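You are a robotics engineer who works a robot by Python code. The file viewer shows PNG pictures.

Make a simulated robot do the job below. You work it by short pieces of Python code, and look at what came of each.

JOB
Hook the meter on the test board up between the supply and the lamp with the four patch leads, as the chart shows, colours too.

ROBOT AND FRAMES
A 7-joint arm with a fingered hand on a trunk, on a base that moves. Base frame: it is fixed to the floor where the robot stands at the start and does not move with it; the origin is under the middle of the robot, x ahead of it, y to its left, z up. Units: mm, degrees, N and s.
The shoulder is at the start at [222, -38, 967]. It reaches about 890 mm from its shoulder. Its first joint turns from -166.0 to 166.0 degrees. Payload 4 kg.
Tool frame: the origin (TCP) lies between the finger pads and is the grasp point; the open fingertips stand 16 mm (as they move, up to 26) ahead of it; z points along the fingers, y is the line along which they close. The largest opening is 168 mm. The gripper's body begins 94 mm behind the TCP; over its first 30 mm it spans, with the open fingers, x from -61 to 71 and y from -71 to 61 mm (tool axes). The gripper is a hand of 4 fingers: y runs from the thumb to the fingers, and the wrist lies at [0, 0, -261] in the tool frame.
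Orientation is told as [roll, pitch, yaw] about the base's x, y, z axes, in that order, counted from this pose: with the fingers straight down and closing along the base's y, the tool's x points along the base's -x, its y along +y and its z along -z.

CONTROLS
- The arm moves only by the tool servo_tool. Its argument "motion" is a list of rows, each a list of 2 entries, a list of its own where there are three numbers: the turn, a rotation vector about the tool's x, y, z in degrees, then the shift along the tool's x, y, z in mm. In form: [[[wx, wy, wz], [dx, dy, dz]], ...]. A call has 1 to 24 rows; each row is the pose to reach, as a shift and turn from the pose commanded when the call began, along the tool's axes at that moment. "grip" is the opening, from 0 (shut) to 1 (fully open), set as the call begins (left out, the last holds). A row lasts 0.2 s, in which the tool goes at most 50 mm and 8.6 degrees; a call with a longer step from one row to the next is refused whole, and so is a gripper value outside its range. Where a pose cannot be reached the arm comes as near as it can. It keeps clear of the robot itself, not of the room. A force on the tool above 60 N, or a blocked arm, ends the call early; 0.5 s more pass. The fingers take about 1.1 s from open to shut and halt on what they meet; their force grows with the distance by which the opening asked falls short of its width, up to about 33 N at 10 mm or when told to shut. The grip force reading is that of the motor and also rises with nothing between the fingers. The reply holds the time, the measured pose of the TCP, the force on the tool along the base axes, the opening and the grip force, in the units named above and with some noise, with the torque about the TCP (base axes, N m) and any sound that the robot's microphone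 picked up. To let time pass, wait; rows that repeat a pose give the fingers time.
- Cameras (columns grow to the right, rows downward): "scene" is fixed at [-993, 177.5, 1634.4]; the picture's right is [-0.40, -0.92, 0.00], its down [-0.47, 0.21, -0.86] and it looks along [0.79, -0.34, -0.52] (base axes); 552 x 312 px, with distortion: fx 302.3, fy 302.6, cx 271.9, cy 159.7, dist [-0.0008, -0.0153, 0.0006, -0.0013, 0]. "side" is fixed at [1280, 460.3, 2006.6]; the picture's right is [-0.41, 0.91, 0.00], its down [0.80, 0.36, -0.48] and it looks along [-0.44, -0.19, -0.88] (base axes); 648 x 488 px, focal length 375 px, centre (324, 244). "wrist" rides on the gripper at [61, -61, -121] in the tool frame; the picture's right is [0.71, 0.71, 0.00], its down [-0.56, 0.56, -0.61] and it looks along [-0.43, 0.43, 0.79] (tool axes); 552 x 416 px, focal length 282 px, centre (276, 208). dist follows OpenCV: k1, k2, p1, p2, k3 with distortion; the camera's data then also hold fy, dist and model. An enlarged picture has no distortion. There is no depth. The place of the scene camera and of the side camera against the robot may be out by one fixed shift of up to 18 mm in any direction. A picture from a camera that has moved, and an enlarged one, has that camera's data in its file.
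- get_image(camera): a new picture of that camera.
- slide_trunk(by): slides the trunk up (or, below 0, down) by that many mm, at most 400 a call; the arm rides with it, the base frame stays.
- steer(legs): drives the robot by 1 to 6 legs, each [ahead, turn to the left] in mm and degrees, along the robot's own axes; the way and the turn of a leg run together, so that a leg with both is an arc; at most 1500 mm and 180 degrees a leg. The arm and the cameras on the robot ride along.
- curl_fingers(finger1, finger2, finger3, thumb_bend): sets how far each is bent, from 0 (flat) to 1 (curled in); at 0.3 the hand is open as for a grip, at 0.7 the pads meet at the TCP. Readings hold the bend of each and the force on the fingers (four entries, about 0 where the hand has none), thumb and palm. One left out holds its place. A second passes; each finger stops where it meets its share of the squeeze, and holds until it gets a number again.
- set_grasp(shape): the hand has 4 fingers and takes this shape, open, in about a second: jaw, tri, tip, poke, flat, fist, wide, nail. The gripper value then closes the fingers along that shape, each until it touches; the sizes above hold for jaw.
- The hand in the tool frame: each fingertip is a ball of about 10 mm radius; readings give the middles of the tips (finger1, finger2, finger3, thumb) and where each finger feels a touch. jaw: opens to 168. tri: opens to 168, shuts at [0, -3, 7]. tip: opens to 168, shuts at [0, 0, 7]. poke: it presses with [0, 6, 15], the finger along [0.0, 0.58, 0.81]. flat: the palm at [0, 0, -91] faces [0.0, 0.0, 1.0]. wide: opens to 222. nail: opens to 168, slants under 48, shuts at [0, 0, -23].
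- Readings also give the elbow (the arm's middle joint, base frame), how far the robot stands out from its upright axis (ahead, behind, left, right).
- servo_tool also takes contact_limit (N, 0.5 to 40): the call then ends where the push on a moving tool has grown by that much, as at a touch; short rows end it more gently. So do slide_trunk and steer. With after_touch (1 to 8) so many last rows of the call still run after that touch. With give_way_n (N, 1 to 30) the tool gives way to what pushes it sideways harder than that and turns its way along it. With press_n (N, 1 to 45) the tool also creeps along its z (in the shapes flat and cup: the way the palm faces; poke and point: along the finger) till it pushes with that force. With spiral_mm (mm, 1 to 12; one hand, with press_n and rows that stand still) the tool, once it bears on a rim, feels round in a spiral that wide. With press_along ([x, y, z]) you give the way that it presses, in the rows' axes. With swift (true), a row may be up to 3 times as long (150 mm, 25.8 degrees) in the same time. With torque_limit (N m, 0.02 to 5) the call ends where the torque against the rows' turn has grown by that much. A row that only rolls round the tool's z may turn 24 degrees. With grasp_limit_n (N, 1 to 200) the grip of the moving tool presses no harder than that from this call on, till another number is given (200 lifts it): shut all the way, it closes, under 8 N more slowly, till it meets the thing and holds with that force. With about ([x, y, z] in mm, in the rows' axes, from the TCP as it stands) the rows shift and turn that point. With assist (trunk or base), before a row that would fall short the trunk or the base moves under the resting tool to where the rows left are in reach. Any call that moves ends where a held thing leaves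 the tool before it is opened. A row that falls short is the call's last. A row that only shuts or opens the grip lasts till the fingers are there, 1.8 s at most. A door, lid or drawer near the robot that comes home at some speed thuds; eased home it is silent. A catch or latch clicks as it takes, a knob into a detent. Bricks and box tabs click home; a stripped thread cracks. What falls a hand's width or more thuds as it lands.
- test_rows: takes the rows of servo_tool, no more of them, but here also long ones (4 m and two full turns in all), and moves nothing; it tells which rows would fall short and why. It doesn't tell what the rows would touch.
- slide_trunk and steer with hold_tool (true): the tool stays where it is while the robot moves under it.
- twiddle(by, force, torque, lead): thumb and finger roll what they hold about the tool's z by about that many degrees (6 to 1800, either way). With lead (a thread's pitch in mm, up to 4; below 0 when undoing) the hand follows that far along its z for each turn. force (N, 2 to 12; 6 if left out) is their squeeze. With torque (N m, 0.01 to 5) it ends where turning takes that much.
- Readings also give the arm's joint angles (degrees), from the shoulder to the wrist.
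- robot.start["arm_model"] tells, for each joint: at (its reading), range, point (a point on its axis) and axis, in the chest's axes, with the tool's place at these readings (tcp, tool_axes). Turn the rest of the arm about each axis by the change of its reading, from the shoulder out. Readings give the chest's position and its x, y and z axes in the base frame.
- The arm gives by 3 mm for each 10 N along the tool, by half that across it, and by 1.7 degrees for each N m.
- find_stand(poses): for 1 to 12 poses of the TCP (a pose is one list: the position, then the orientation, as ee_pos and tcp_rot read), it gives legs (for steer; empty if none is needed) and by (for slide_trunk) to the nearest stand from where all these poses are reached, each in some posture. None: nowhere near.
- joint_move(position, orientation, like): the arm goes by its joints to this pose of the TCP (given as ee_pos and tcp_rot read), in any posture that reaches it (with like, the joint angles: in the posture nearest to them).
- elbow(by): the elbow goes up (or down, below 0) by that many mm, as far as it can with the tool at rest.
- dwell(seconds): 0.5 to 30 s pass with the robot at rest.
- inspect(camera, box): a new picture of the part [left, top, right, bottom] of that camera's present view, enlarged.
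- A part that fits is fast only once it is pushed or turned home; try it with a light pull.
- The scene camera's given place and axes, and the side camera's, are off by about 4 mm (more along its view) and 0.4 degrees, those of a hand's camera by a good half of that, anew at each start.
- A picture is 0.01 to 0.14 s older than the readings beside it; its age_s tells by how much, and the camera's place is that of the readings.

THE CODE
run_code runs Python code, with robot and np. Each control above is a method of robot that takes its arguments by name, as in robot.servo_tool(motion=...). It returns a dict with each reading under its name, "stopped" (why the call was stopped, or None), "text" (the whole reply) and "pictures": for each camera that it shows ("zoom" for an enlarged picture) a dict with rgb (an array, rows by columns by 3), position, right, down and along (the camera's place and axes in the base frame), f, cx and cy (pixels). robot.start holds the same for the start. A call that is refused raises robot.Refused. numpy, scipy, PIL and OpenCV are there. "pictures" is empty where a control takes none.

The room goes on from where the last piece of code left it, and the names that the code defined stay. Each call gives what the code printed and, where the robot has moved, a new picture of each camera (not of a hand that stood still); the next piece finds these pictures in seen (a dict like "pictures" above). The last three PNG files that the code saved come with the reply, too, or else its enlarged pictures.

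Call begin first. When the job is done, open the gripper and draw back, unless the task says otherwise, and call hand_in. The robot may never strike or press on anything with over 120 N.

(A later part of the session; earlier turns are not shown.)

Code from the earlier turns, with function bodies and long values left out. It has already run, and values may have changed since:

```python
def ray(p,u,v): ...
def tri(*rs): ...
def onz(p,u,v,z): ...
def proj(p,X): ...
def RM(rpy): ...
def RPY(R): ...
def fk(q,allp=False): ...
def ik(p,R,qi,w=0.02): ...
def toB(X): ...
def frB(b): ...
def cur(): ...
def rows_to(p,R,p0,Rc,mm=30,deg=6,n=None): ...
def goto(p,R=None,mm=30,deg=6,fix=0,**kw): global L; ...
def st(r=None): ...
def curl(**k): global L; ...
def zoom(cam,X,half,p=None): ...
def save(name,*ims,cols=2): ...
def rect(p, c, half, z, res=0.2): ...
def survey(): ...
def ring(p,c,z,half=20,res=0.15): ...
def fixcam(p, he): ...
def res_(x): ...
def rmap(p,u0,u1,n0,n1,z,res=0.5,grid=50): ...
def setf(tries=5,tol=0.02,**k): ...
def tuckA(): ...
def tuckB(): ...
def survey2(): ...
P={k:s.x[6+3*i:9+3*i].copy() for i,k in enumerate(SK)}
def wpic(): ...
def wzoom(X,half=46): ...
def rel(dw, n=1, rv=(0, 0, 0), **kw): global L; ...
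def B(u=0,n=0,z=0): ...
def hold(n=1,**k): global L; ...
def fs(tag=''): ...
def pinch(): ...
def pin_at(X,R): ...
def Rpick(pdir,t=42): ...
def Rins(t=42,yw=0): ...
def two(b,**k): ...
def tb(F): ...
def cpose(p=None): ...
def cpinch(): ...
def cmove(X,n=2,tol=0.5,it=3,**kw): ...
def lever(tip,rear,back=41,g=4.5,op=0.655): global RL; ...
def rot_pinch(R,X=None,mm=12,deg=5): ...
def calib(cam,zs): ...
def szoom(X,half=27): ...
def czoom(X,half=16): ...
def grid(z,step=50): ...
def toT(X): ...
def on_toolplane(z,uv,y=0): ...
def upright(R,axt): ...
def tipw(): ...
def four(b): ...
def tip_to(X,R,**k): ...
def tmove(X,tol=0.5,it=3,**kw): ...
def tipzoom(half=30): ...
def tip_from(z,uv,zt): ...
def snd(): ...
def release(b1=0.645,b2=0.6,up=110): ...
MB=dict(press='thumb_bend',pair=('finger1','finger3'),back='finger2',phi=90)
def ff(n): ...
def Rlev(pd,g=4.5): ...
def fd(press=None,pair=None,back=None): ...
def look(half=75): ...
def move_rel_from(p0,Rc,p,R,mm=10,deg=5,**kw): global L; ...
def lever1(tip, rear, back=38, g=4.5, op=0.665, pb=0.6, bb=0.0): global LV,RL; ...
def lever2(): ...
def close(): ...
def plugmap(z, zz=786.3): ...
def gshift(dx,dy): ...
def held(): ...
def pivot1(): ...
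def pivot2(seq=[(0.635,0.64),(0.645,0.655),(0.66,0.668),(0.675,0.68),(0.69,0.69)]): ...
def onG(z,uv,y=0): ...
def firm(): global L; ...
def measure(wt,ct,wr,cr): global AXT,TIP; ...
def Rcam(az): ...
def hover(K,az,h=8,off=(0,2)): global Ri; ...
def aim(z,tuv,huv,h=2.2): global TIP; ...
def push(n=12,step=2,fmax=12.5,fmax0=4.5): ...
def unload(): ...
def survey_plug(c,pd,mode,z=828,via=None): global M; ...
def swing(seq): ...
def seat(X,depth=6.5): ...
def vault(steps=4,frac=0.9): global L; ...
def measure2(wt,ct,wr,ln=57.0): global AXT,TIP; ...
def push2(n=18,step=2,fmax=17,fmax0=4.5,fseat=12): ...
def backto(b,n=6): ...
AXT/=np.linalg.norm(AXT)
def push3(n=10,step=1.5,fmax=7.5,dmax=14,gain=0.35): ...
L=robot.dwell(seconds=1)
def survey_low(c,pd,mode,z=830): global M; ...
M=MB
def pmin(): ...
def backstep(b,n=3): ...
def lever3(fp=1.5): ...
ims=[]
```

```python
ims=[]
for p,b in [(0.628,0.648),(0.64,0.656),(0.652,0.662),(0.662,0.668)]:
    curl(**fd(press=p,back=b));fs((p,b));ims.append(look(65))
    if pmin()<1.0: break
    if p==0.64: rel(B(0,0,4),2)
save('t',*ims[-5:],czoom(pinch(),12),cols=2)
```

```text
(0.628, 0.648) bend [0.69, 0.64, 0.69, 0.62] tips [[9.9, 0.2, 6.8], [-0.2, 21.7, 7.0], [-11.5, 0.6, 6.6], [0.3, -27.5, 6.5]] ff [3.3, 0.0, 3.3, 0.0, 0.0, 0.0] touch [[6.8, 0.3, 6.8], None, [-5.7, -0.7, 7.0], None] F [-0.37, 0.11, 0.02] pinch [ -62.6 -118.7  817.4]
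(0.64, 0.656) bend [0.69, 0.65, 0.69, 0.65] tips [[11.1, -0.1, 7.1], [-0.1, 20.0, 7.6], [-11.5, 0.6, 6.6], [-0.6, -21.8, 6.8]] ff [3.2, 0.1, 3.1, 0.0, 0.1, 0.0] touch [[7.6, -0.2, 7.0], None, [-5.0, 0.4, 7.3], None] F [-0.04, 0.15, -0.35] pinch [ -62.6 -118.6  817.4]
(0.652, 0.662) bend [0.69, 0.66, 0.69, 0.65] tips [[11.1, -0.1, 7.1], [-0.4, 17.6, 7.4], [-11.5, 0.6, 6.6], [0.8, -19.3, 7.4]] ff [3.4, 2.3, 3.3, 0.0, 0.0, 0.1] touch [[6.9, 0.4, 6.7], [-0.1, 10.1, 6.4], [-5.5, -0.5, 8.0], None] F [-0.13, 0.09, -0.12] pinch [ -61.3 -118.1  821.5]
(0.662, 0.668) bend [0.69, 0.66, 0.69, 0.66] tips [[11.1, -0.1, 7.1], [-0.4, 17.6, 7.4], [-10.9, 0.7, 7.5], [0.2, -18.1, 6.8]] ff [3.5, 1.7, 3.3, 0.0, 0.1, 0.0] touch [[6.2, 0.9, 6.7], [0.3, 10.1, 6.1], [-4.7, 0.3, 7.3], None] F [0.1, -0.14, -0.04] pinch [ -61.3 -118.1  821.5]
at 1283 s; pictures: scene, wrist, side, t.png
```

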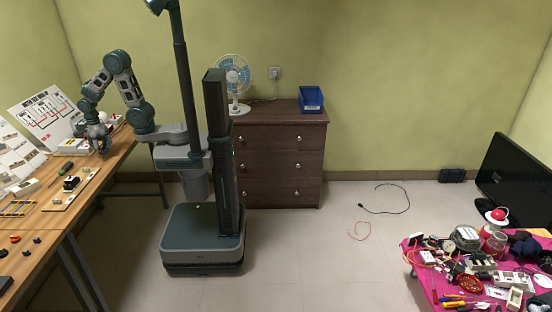

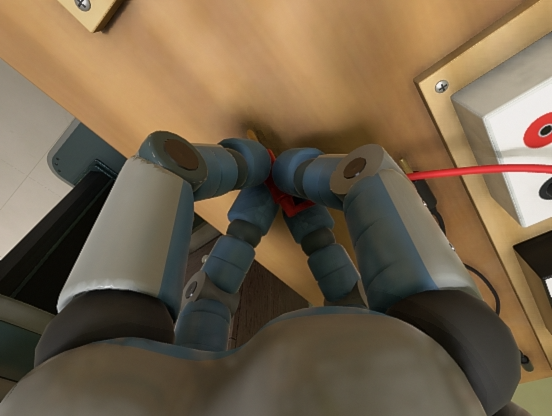

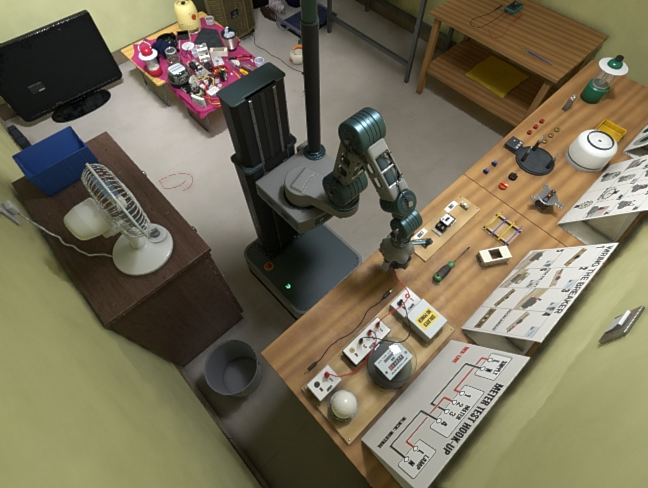

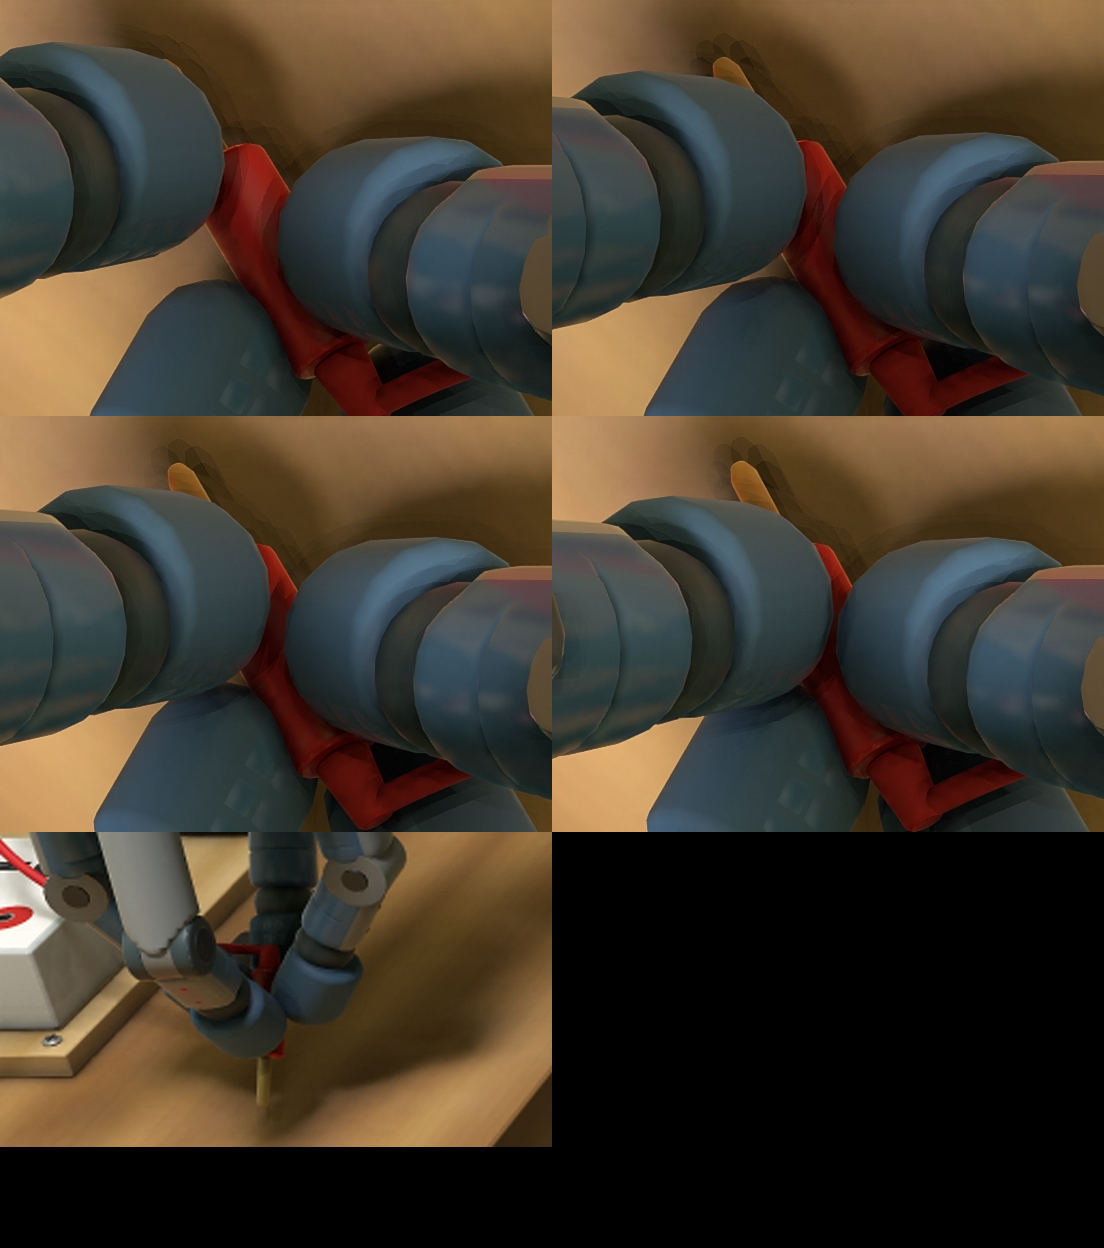

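```python
rel(B(0,0,2),1);ims=[]
for p,b in [(0.672,0.674),(0.68,0.68),(0.687,0.686)]:
    curl(**fd(press=p,back=b));fs((p,b));ims.append(look(65))
    if pmin()<1.0: break
zw=wzoom(pinch()+B(0,0,-5),75); zc=czoom(pinch()+B(0,0,-5),9)
save('t',*ims[-2:],zw,zc,cols=2)
```

```text
(0.672, 0.674) bend [0.69, 0.66, 0.69, 0.67] tips [[10.9, 0.4, 8.2], [-0.6, 17.8, 7.4], [-11.2, -0.3, 7.1], [-0.5, -14.7, 8.2]] ff [3.1, 3.3, 2.9, 0.0, 2.6, 0.0] touch [[6.0, -0.2, 8.1], [0.1, 10.1, 6.4], [-5.0, -0.4, 7.0], [-1.0, -9.1, 10.9]] F [-0.01, -0.09, 0.03] pinch [ -62.4 -118.7  824.9]
(0.68, 0.68) bend [0.69, 0.67, 0.69, 0.69] tips [[10.8, -0.1, 7.5], [-0.1, 14.9, 6.6], [-11.2, -0.3, 7.1], [0.1, -13.5, 7.1]] ff [2.9, 2.5, 2.9, 0.0, 2.2, 0.0] touch [[7.7, 0.1, 7.1], [-0.4, 7.7, 5.2], [-5.5, 0.3, 7.2], [0.5, -6.1, 9.2]] F [-0.21, -0.1, -0.15] pinch [ -62.4 -118.7  824.9]
(0.687, 0.686) bend [0.69, 0.67, 0.69, 0.67] tips [[11.0, 0.2, 7.9], [-0.1, 14.9, 6.6], [-11.2, -0.3, 7.1], [-0.1, -13.6, 6.5]] ff [3.6, 3.0, 3.1, 0.0, 0.6, 0.0] touch [[6.6, 0.5, 6.9], [0.1, 7.0, 6.3], [-5.3, -0.7, 6.6], [0.0, -5.6, 8.7]] F [-0.2, -0.11, 0.01] pinch [ -62.4 -118.7  824.9]
at 1287 s; pictures: scene, wrist, side, t.png
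```

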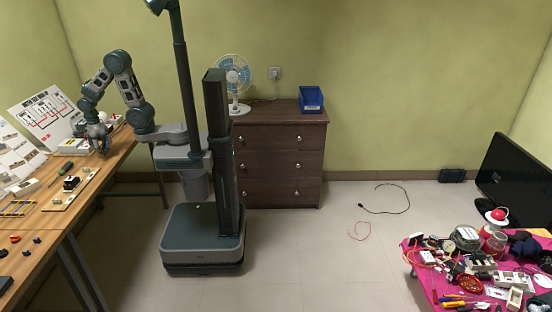

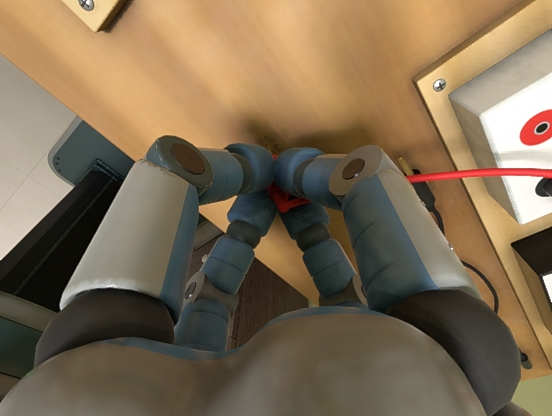

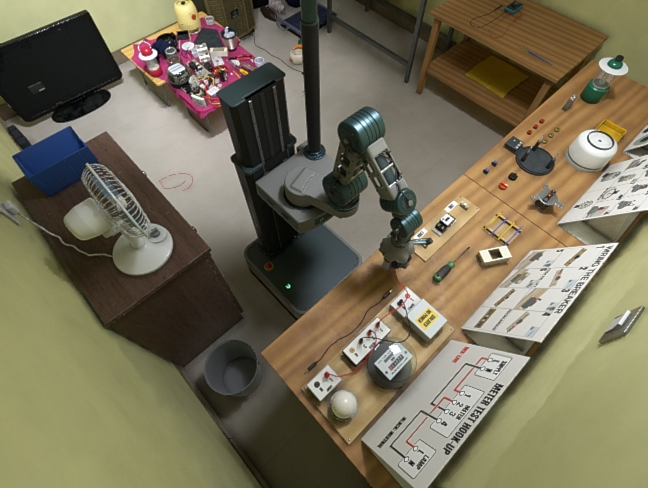

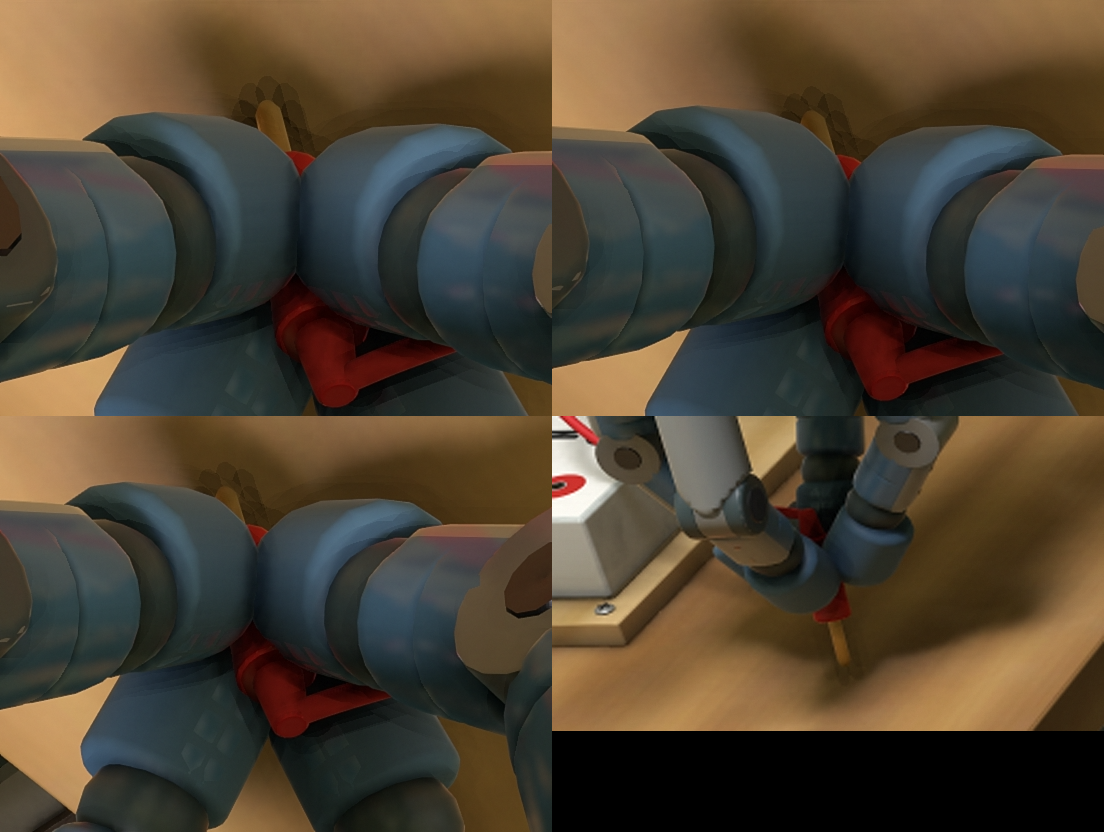

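```python
four(0.695);fs();rel(B(0,0,8),3);firm()
rot_pinch(Rcam(150),frB([-60,-110,880]));rot_pinch(Rcam(181),frB([-40,-45,895]));fs();st()
zw=wzoom(pinch()+B(0,0,-5),70); zc=czoom(pinch()+B(0,0,-5),9);save('t',zw,zc,czoom(frB([40,0,860]),35),cols=2)
```

```text
bend [0.68, 0.67, 0.69, 0.68] tips [[11.9, -0.3, 7.0], [-0.4, 14.0, 8.0], [-12.1, -0.1, 7.9], [0.1, -13.6, 7.6]] ff [1.9, 2.3, 2.0, 0.0, 0.9, 0.0] touch [[7.0, 0.1, 7.2], [0.7, 6.7, 7.4], [-5.1, 0.4, 6.5], [0.2, -6.1, 8.3]] F [0.13, 0.14, 0.06] pinch [ -62.4 -118.7  824.9]
 bend [0.68, 0.67, 0.67, 0.68] tips [[11.8, -0.4, 8.1], [-0.2, 12.2, 9.3], [-13.5, 0.0, 7.4], [0.6, -13.0, 5.2]] ff [1.7, 6.8, 0.9, 0.0, 5.7, 0.0] touch [[6.1, 1.1, 7.9], [0.0, 6.8, 8.1], [-4.8, -0.4, 9.3], [-0.4, -6.1, 7.6]] F [-0.09, -0.22, 0.06] pinch [ -62.8 -117.9  831.3]
 bend [0.68, 0.67, 0.68, 0.69] tips [[11.8, -0.4, 8.1], [0.4, 14.2, 10.5], [-12.0, 0.0, 9.7], [0.3, -11.0, 6.7]] ff [7.3, 8.2, 7.6, 0.0, 8.5, 0.1] touch [[7.1, -0.1, 8.6], [0.4, 7.6, 9.0], [-5.2, 0.6, 9.2], [-0.1, -4.4, 7.0]] F [0.2, -0.06, -0.22] pinch [ -62.8 -117.9  831.2]
 bend [0.68, 0.67, 0.68, 0.69] tips [[11.8, -0.4, 8.1], [0.4, 14.2, 10.5], [-11.7, -0.3, 8.2], [0.3, -11.0, 6.7]] ff [7.2, 8.2, 7.4, 0.0, 9.0, 0.0] touch [[6.5, -0.2, 8.7], [-0.6, 7.6, 9.5], [-4.9, -0.1, 9.0], [0.0, -3.6, 8.1]] F [-0.7, -0.2, 0.4] pinch [-41.  -45.3 894.9]
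B [-41.  -45.3 901.9] rot [-0.3, 0.0, -66.8] F [-0.7, -0.2, 0.4] q [-6.0, 6.8, 5.4, 118.2, -0.3, 56.6, 43.8]
at 1296 s; pictures: scene, wrist, side, t.png
```

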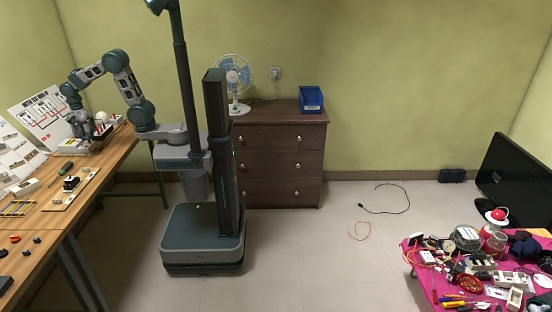

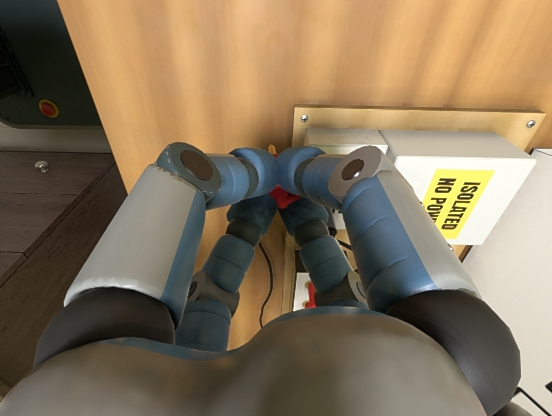

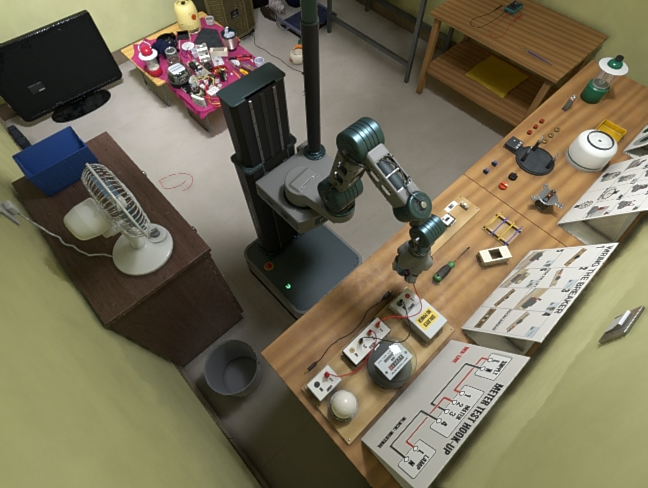

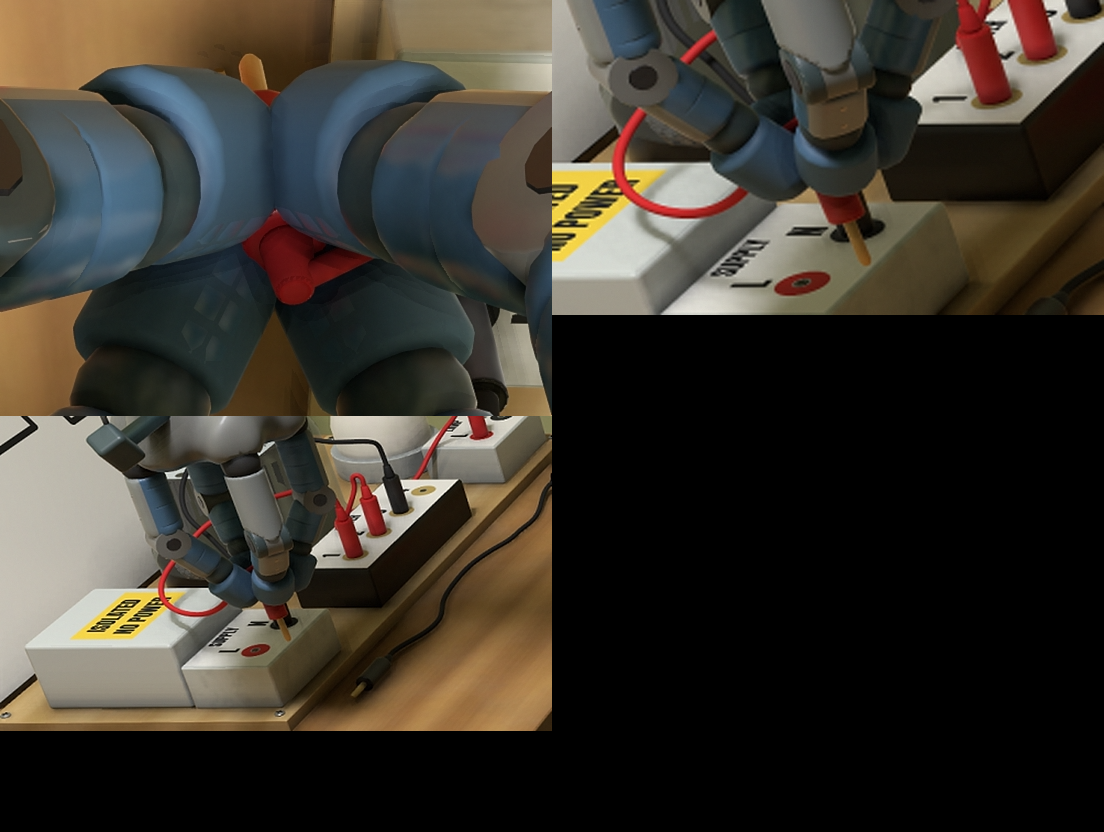

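```python
measure2((250,60),(314,262),(293,290));print(np.degrees(np.arccos(AXT[2])))
K='SL';z0=hover(K,181,off=(2,0))
```

```text
tip [ 0.2 -5.8 49.1] [0.4, 0.4] rear [ 1.2  2.4 -7.3] axis [ -1.8 -14.4  98.9] at pinch [0.9 0.3 7.5]
front in scene [292.7 216.1] tip [312.6 262.8]
8.361306049792079
short by 2.7 0.4 clock: 1297.8
ee_pos: [751.1, 528.4, 901.6]
tcp_rot: [8.5, 1.1, -67.3]
wrist_force: [0.0, 0.1, -0.4]
ft_torque: [0.0, 0.0, -0.02]
finger_gap: 0.9
gripper_force: 16.1
shape: fingers
bend: [0.68, 0.67, 0.68, 0.69]
finger forces: [7.0, 8.4, 7.3, 0.1, 9.3, 0.0]
fingertips: [[11.8, -0.4, 8.1], [0.4, 14.2
 bend [0.68, 0.67, 0.68, 0.69] tips [[11.8, -0.4, 8.1], [0.4, 14.2, 10.5], [-11.7, -0.3, 8.2], [0.3, -11.0, 6.7]] ff [7.1, 8.2, 7.2, 0.0, 9.4, 0.0] touch [[7.7, 0.0, 8.1], [0.3, 7.2, 9.2], [-4.8, 0.3, 8.8], [-0.3, -3.4, 8.6]] F [0.3, 0.1, -1.0] pinch [ -8.2  -0.3 875. ]
B [ -8.8  -1.1 881.9] rot [8.5, 1.1, -67.3] F [0.3, 0.1, -1.0] q [-5.5, 5.6, 10.3, 117.1, 7.4, 45.6, 39.1]
[275.1 210.1] [262.5 129.4]
at 1299 s; pictures: scene, wrist, side, t.png
```

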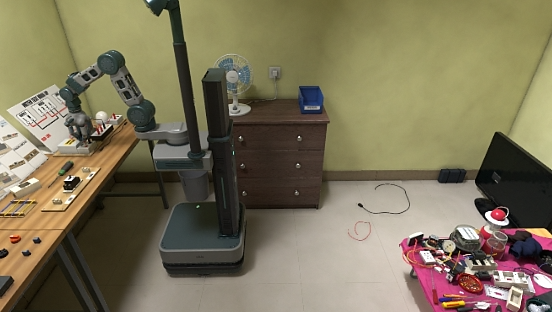

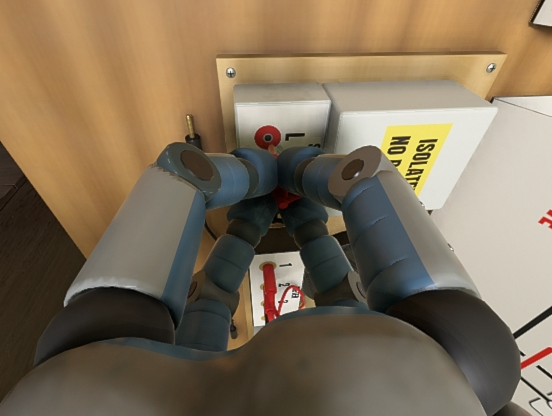

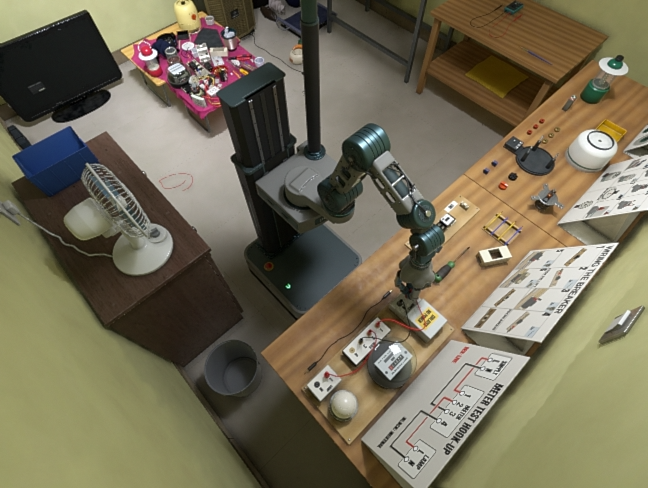

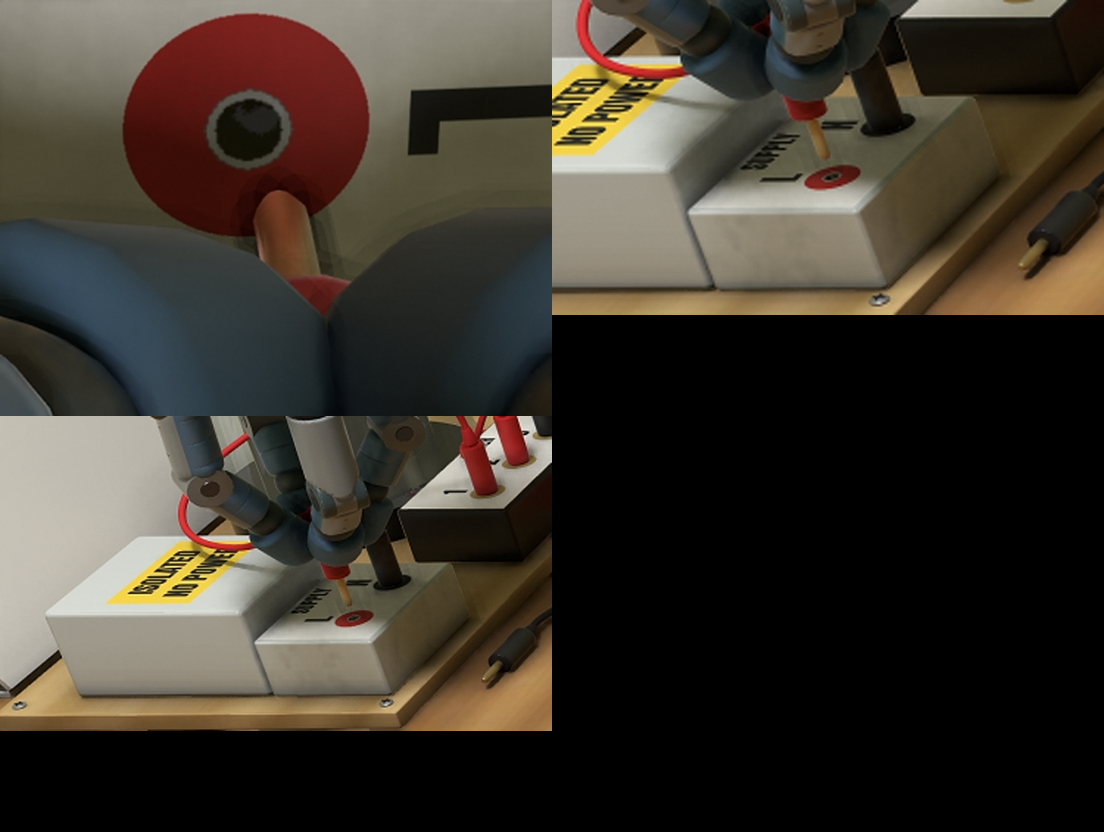

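```python
z0=aim(z0,(279,205),(249,129))
```

```text
move [-2.  -1.4 -5.1]
h 3.594308033859761 tip [278.9 205.1] foot [273.6 179.1]
at 1300 s; pictures: scene, wrist, side, t.png
```

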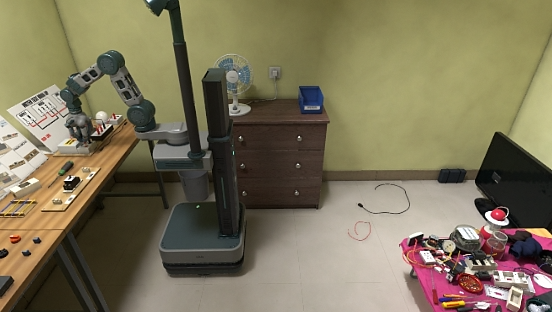

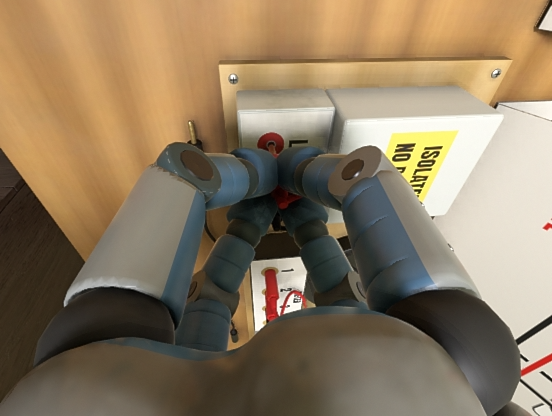

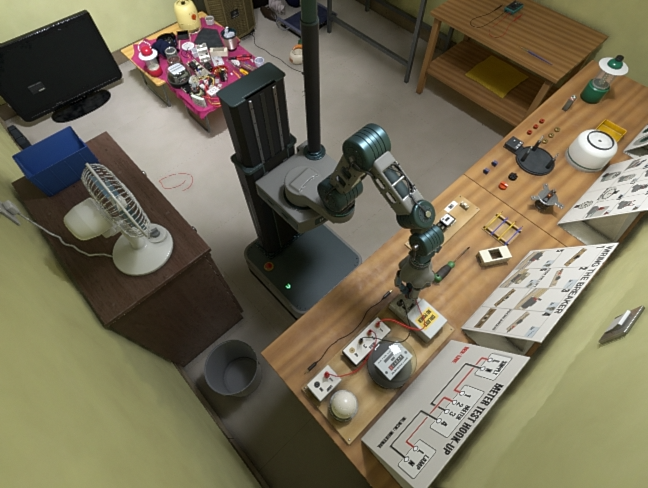

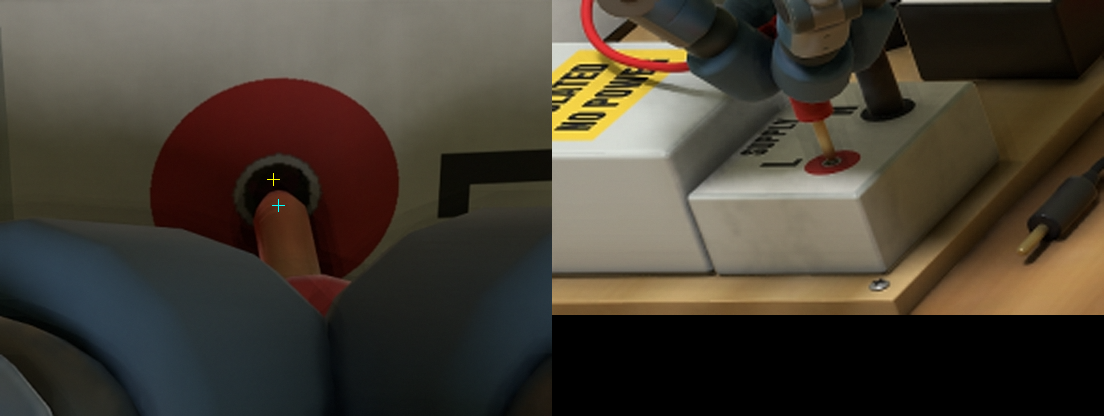

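```python
rel(B(0.3,0,0),1);ok=push2(22,fmax=17,fseat=12);print(ok);fs();save('t',tipzoom(),czoom(P[K]+B(0,0,15),10))
```

```text
0.6 [-11.2  -1.4 824.2] [-0.1 -0.2 -0.1] [7.1, 8.4, 7.1, 0.1, 9.4, 0.0] []
2.6 [-12.   -2.9 822.2] [-0.1 -0.1  0.2] [7.2, 8.3, 7.1, 0.0, 9.4, 0.0] []
3.5 [-11.4  -1.  821.3] [-0.3  0.1  1.5] [2.3, 7.8, 2.8, 0.0, 9.7, 0.1] []
5.0 [-11.2  -1.9 819.7] [-0.5 -0.7  3. ] [7.3, 8.3, 6.3, 0.0, 10.9, 0.1] []
8.0 [-11.6  -2.9 816.7] [ 0.2 -0.2  3.1] [7.7, 8.5, 6.5, 0.0, 10.8, 0.0] []
8.5 [-11.8  -2.4 816.3] [-0.1  0.1  2.8] [7.8, 8.4, 6.4, 0.0, 10.7, 0.0] []
10.6 [-12.6  -3.1 814.2] [-0.4 -0.5  3.5] [7.8, 8.5, 6.6, 0.1, 10.9, 0.0] []
11.7 [-11.   -1.8 813. ] [-0.2 -0.1  6.5] [5.5, 7.4, 5.3, 0.0, 6.9, 0.0] []
11.8 [-12.2  -1.9 812.9] [-0.1 -1.1  9.5] [7.1, 9.1, 8.1, 0.1, 14.2, 0.0] []
12.0 [-11.8  -1.9 812.7] [-1.  -0.9  9.6] [7.3, 9.0, 8.2, 0.1, 14.4, 0.0] []
15.9 [-11.3  -1.5 808.8] [-0.6 -0.3  9.6] [4.8, 8.2, 5.3, 0.0, 10.0, 0.1] []
17.1 [-11.   -1.2 807.6] [-0.4 -0.1  6.6] [9.3, 9.5, 8.2, 0.0, 10.2, 0.1] []
17.6 [-11.   -0.9 807.1] [-0.3 -0.2  8.9] [9.6, 9.6, 8.7, 0.0, 10.6, 0.1] []
17.8 [-11.5  -0.7 806.9] [-0.   0.4  9.1] [9.5, 9.5, 8.8, 0.0, 10.8, 0.1] ['heard: snap']
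19.0 [-11.   -2.  805.7] [ 0.1 -0.1  9.4] [9.7, 9.5, 8.9, 0.0, 11.0, 0.0] []
18.7 [-11.8  -1.9 806. ] [-0.9  0.3 13.2] [8.8, 9.2, 8.6, 0.1, 14.6, 0.1] []
True
 bend [0.69, 0.67, 0.68, 0.7] tips [[12.2, 0.7, 8.0], [-0.5, 14.0, 10.6], [-12.2, 0.2, 9.1], [1.0, -11.3, 9.4]] ff [8.8, 9.2, 8.6, 0.1, 14.6, 0.1] touch [[7.4, 0.0, 7.2], [0.0, 8.9, 9.1], [-5.2, -0.1, 9.1], [-0.2, -4.2, 10.2]] F [-0.72, 0.6, 13.19] pinch [-10.8  -3.5 848.1]
at 1322 s; pictures: scene, wrist, side, t.png
```

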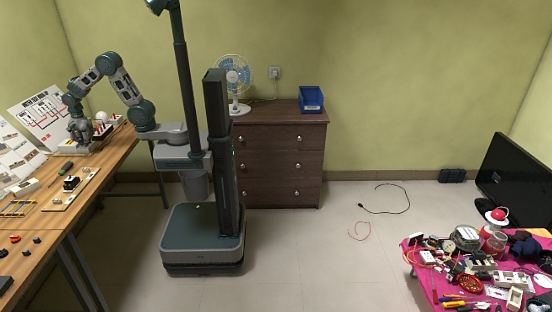

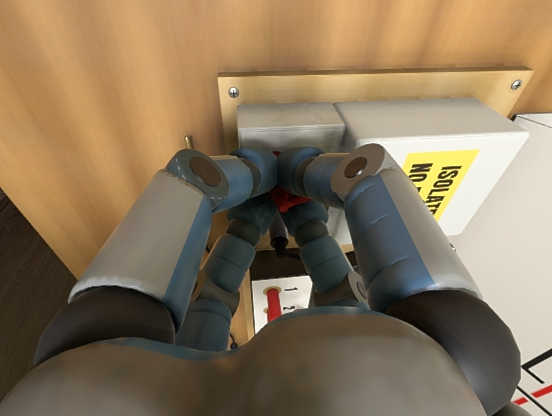

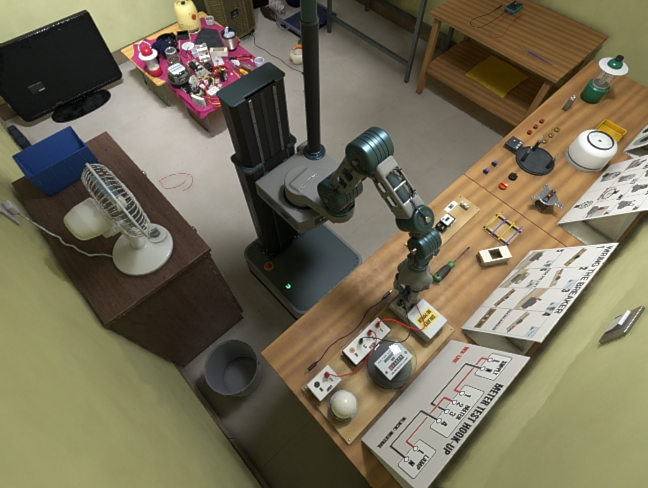

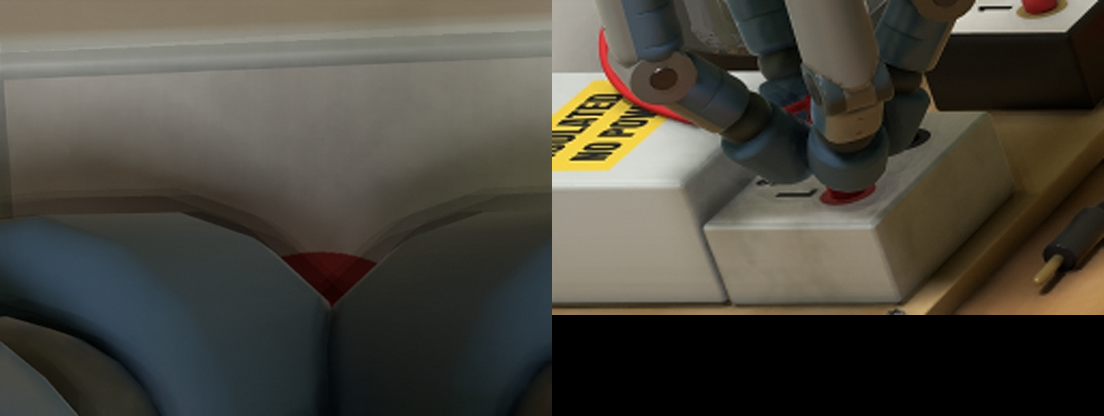

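```python
rel(B(0,0,-0.6),1);hold(2);print(L['mean force'])
unload();release(b1=0.648,b2=0.61,up=120);save('t',czoom(P[K]+B(10,0,15),10),czoom(frB([110,0,850]),30))
```

```text
[-0.48, 0.57, 12.51]
[-12.2  -2.3 806.4] [-1.3  0.3  2.8] []
[-12.2  -2.3 806.6] [-0.6 -0.   0.5] []
[-12.   -2.3 806.7] [-1.8  0.2 -2.1] []
open bend [0.64, 0.64, 0.64, 0.64] tips [[22.3, 0.7, 7.3], [-1.2, 21.7, 6.4], [-22.1, -0.6, 6.4], [0.1, -21.5, 7.4]] ff [0.0, 0.0, 0.0, 0.1, 0.0, 0.0] touch None F [0.01, 0.11, 0.16] pinch [-10.8  -2.2 849.6]
 bend [0.64, 0.64, 0.64, 0.64] tips [[22.3, 0.7, 7.3], [-1.2, 21.7, 6.4], [-22.1, -0.6, 6.4], [0.1, -21.5, 7.4]] ff [0.0, 0.1, 0.1, 0.0, 0.0, 0.1] touch None F [-0.1, 0.5, -0.2] pinch [-10.2  -1.7 871.6]
 bend [0.61, 0.61, 0.61, 0.61] tips [[27.7, 0.1, 6.8], [-0.1, 28.1, 6.7], [-29.0, -0.1, 7.1], [-0.1, -27.6, 7.6]] ff [0.0, 0.0, 0.0, 0.1, 0.1, 0.0] touch None F [-1.4, -0.4, 0.6] pinch [ -9.4  -2.8 969.3]
at 1335 s; pictures: scene, wrist, side, t.png
```

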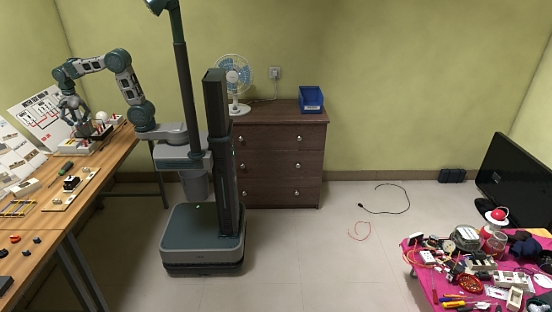

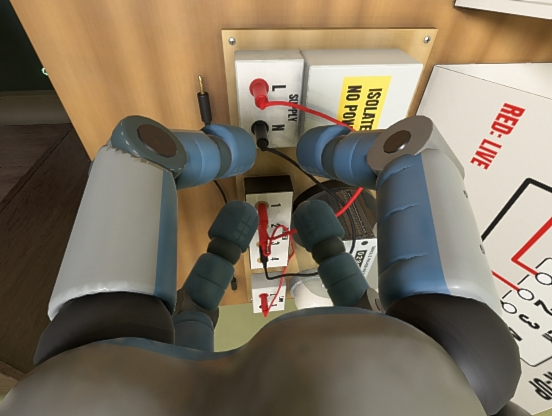

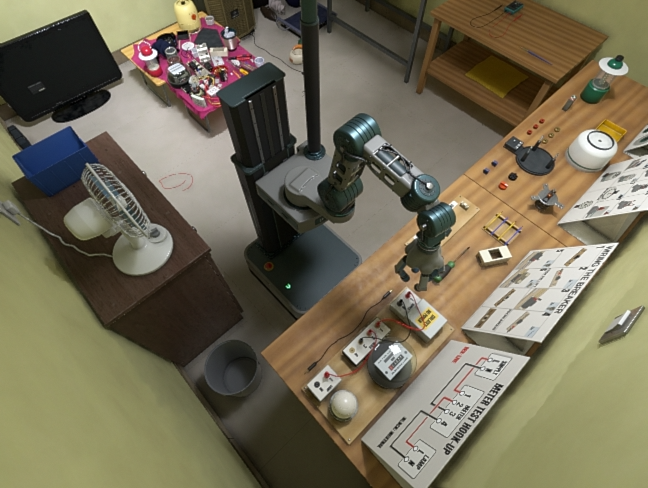

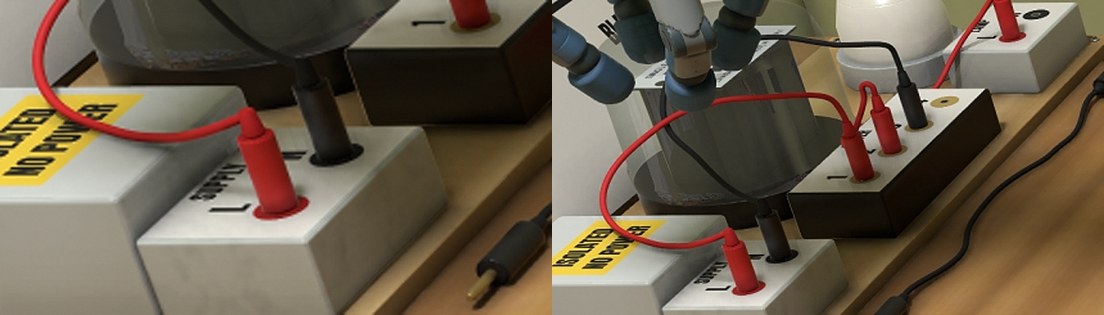

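```python
print([j['range'] for j in robot.start['arm_model']['joints']] if isinstance(robot.start['arm_model'],dict) and 'joints' in robot.start['arm_model'] else robot.start['arm_model'])
sc=seen['scene']
for uv in [(160,172),(340,180),(470,181)]:
    print(toB(onz(sc,*uv,0.0)))
M=MB;hold(1,grasp_limit_n=200)
R=cur()[1];goto(pin_at(frB([0,-120,990]),R),R)
R=Rlev(0,0);goto(pin_at(frB([200,-130,990]),Rcam(250)),Rcam(250),deg=8);goto(pin_at(frB([360,-140,960]),R),R,deg=8)
setf(finger1=0.0,finger2=0.0,thumb_bend=0.0,finger3=0.27,tol=0.03);fs();st()
r=robot.get_image(camera='wrist');zz=r['pictures']['wrist']
save('t',rmap(zz,200,480,-200,40,786.3,0.4,20),czoom(frB([370,-60,850]),25),cols=2)
```

```text
{'at': [13.26, -25.12, -19.46, 101.9, -0.04, 97.56, -78.11], 'range': [[-164.0, 164.0], [-135.0, 135.0], [-84.0, 118.0], [2.0, 147.0], [-84.0, 84.0], [-115.0, 115.0], [-172.0, 172.0]], 'point': [[60.0, 0.0, -159.7], [221.6, -38.1, -79.7], [221.6, -38.1, 0.1], [169.2, -49.1, 259.3], [369.8, -7.0, 322.8], [442.4, 8.3, 332.6], [442.4, 8.3, 262.6]], 'axis': [[0.0, 0.0, -1.0], [0.0, 0.0, -1.0], [-0.2055, 0.9786, 0.0], [-0.2055, 0.9786, 0.0], [0.1287, 0.0271, -0.9913], [-0.2062, 0.9785, 0.0], [0.0, 0.0, -1.0]], 'slides': [False, False, False, False, False, False, False], 'tcp': [442.4, 8.3, 71.9], 'tool_axes': [[-1.0, -0.0001, 0.0], [-0.0001, 1.0, 0.0], [0.0, 0.0, -1.0]]}
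[1006.1   62.5    0. ]
[  855.4 -1674.9     0. ]
[  829.2 -2889.9     0. ]
 bend [0.0, 0.04, 0.27, 0.01] tips [[126.1, -0.1, -13.9], [-0.6, 124.9, -13.6], [-97.5, -0.6, 4.6], [0.2, -126.0, -14.7]] ff [0.0, 0.0, 0.0, 0.0, 0.0, 0.0] touch None F [0.21, 0.16, -0.03] pinch [ 359.6 -141.9  959.5]
B [ 359.6 -141.8  966.5] rot [0.0, 0.1, 66.8] F [0.21, 0.16, -0.03] q [53.2, -11.7, 13.6, 93.9, 0.4, 72.6, -131.2]
at 1347 s; pictures: scene, wrist, side, t.png
```

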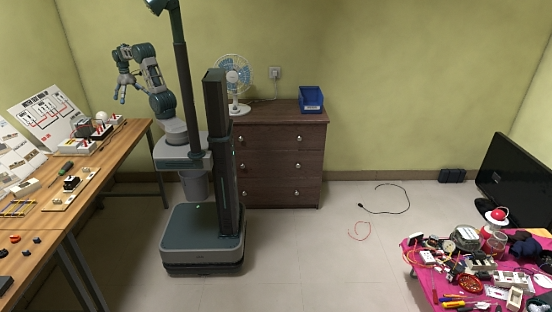

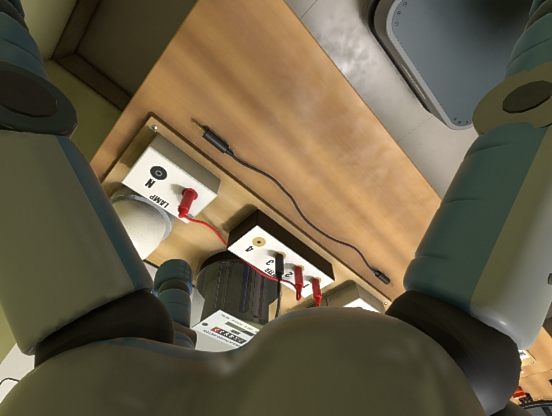

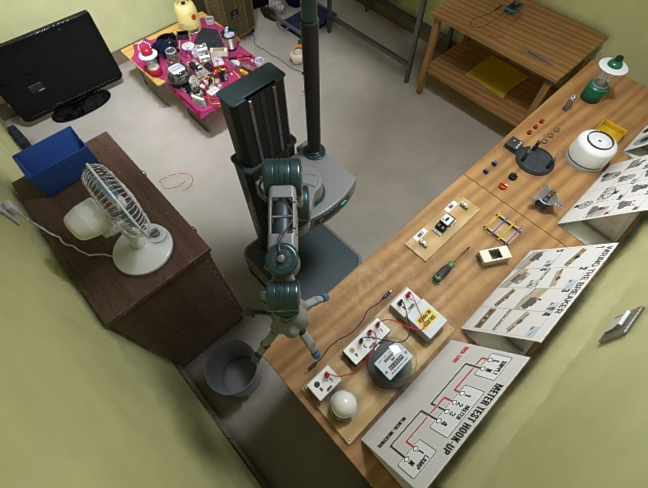

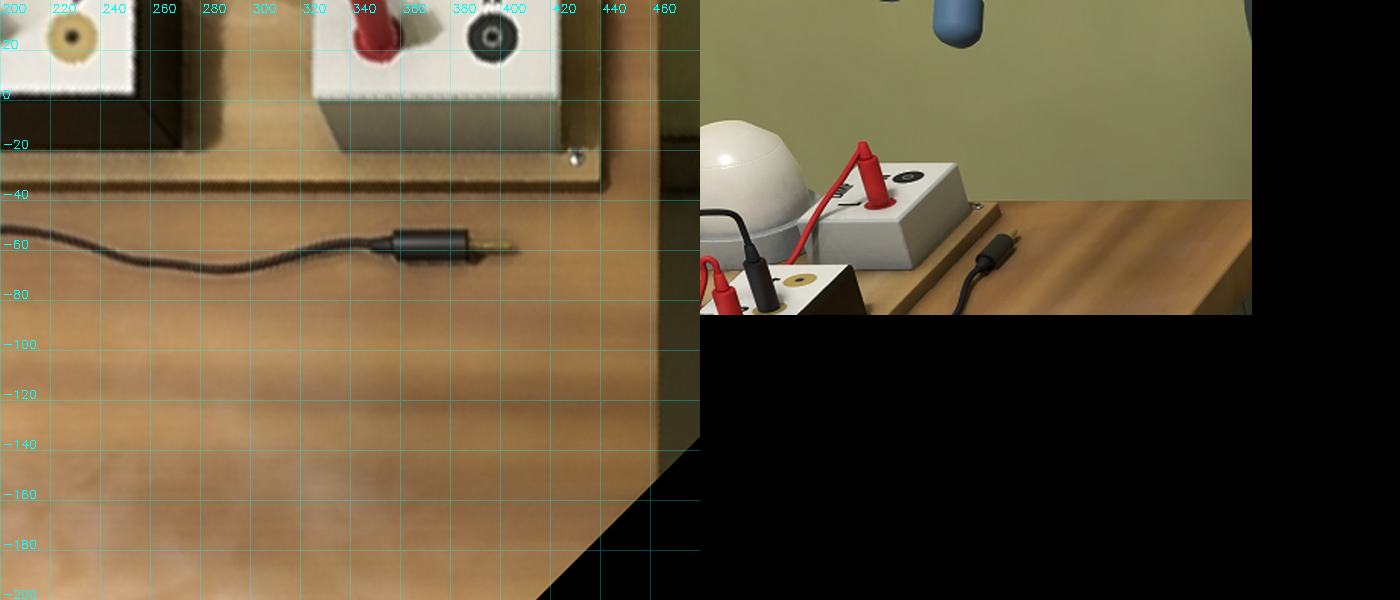

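```python
def ftip(i):
    p,R=cur();return p+R@np.array(L['fingertips'][i])
R=Rlev(0,0);FT=np.array([-97.5,-0.6,4.6])
def rake_to(X,**k): return goto(frB(X)-R@FT,R,**k)
rake_to([364,-52,880]);rake_to([364,-46.5,812],mm=12,contact_limit=5);print(toB(ftip(2)));st()
save('t',czoom(frB([364,-50,800]),7),wzoom(frB([364,-50,795]),70),szoom(frB([364,-50,795]),14),cols=2)
```

```text
short by 2.7 0.4 clock: 1347.9
ee_pos: [1042.3, 255.8, 885.7]
tcp_rot: [0.0, 0.1, 67.4]
wrist_force: [-0.2, -0.3, -0.2]
ft_torque: [0.0, -0.01, -0.03]
finger_gap: 163.4
gripper_force: 0.2
shape: fingers
bend: [0.0, 0.04, 0.27, 0.01]
finger forces: [0.0, 0.1, 0.0, 0.0, 0.0, 0.0]
fingertips: [[126.1, -0.1, -13.9], [-0
[363.8 -49.  811.5]
B [ 362.9 -146.4  816.4] rot [0.0, 0.2, 66.8] F [-0.2, 0.5, -0.7] q [54.1, -12.3, 26.7, 107.5, 0.2, 45.9, -131.3]
at 1351 s; pictures: scene, wrist, side, t.png
```

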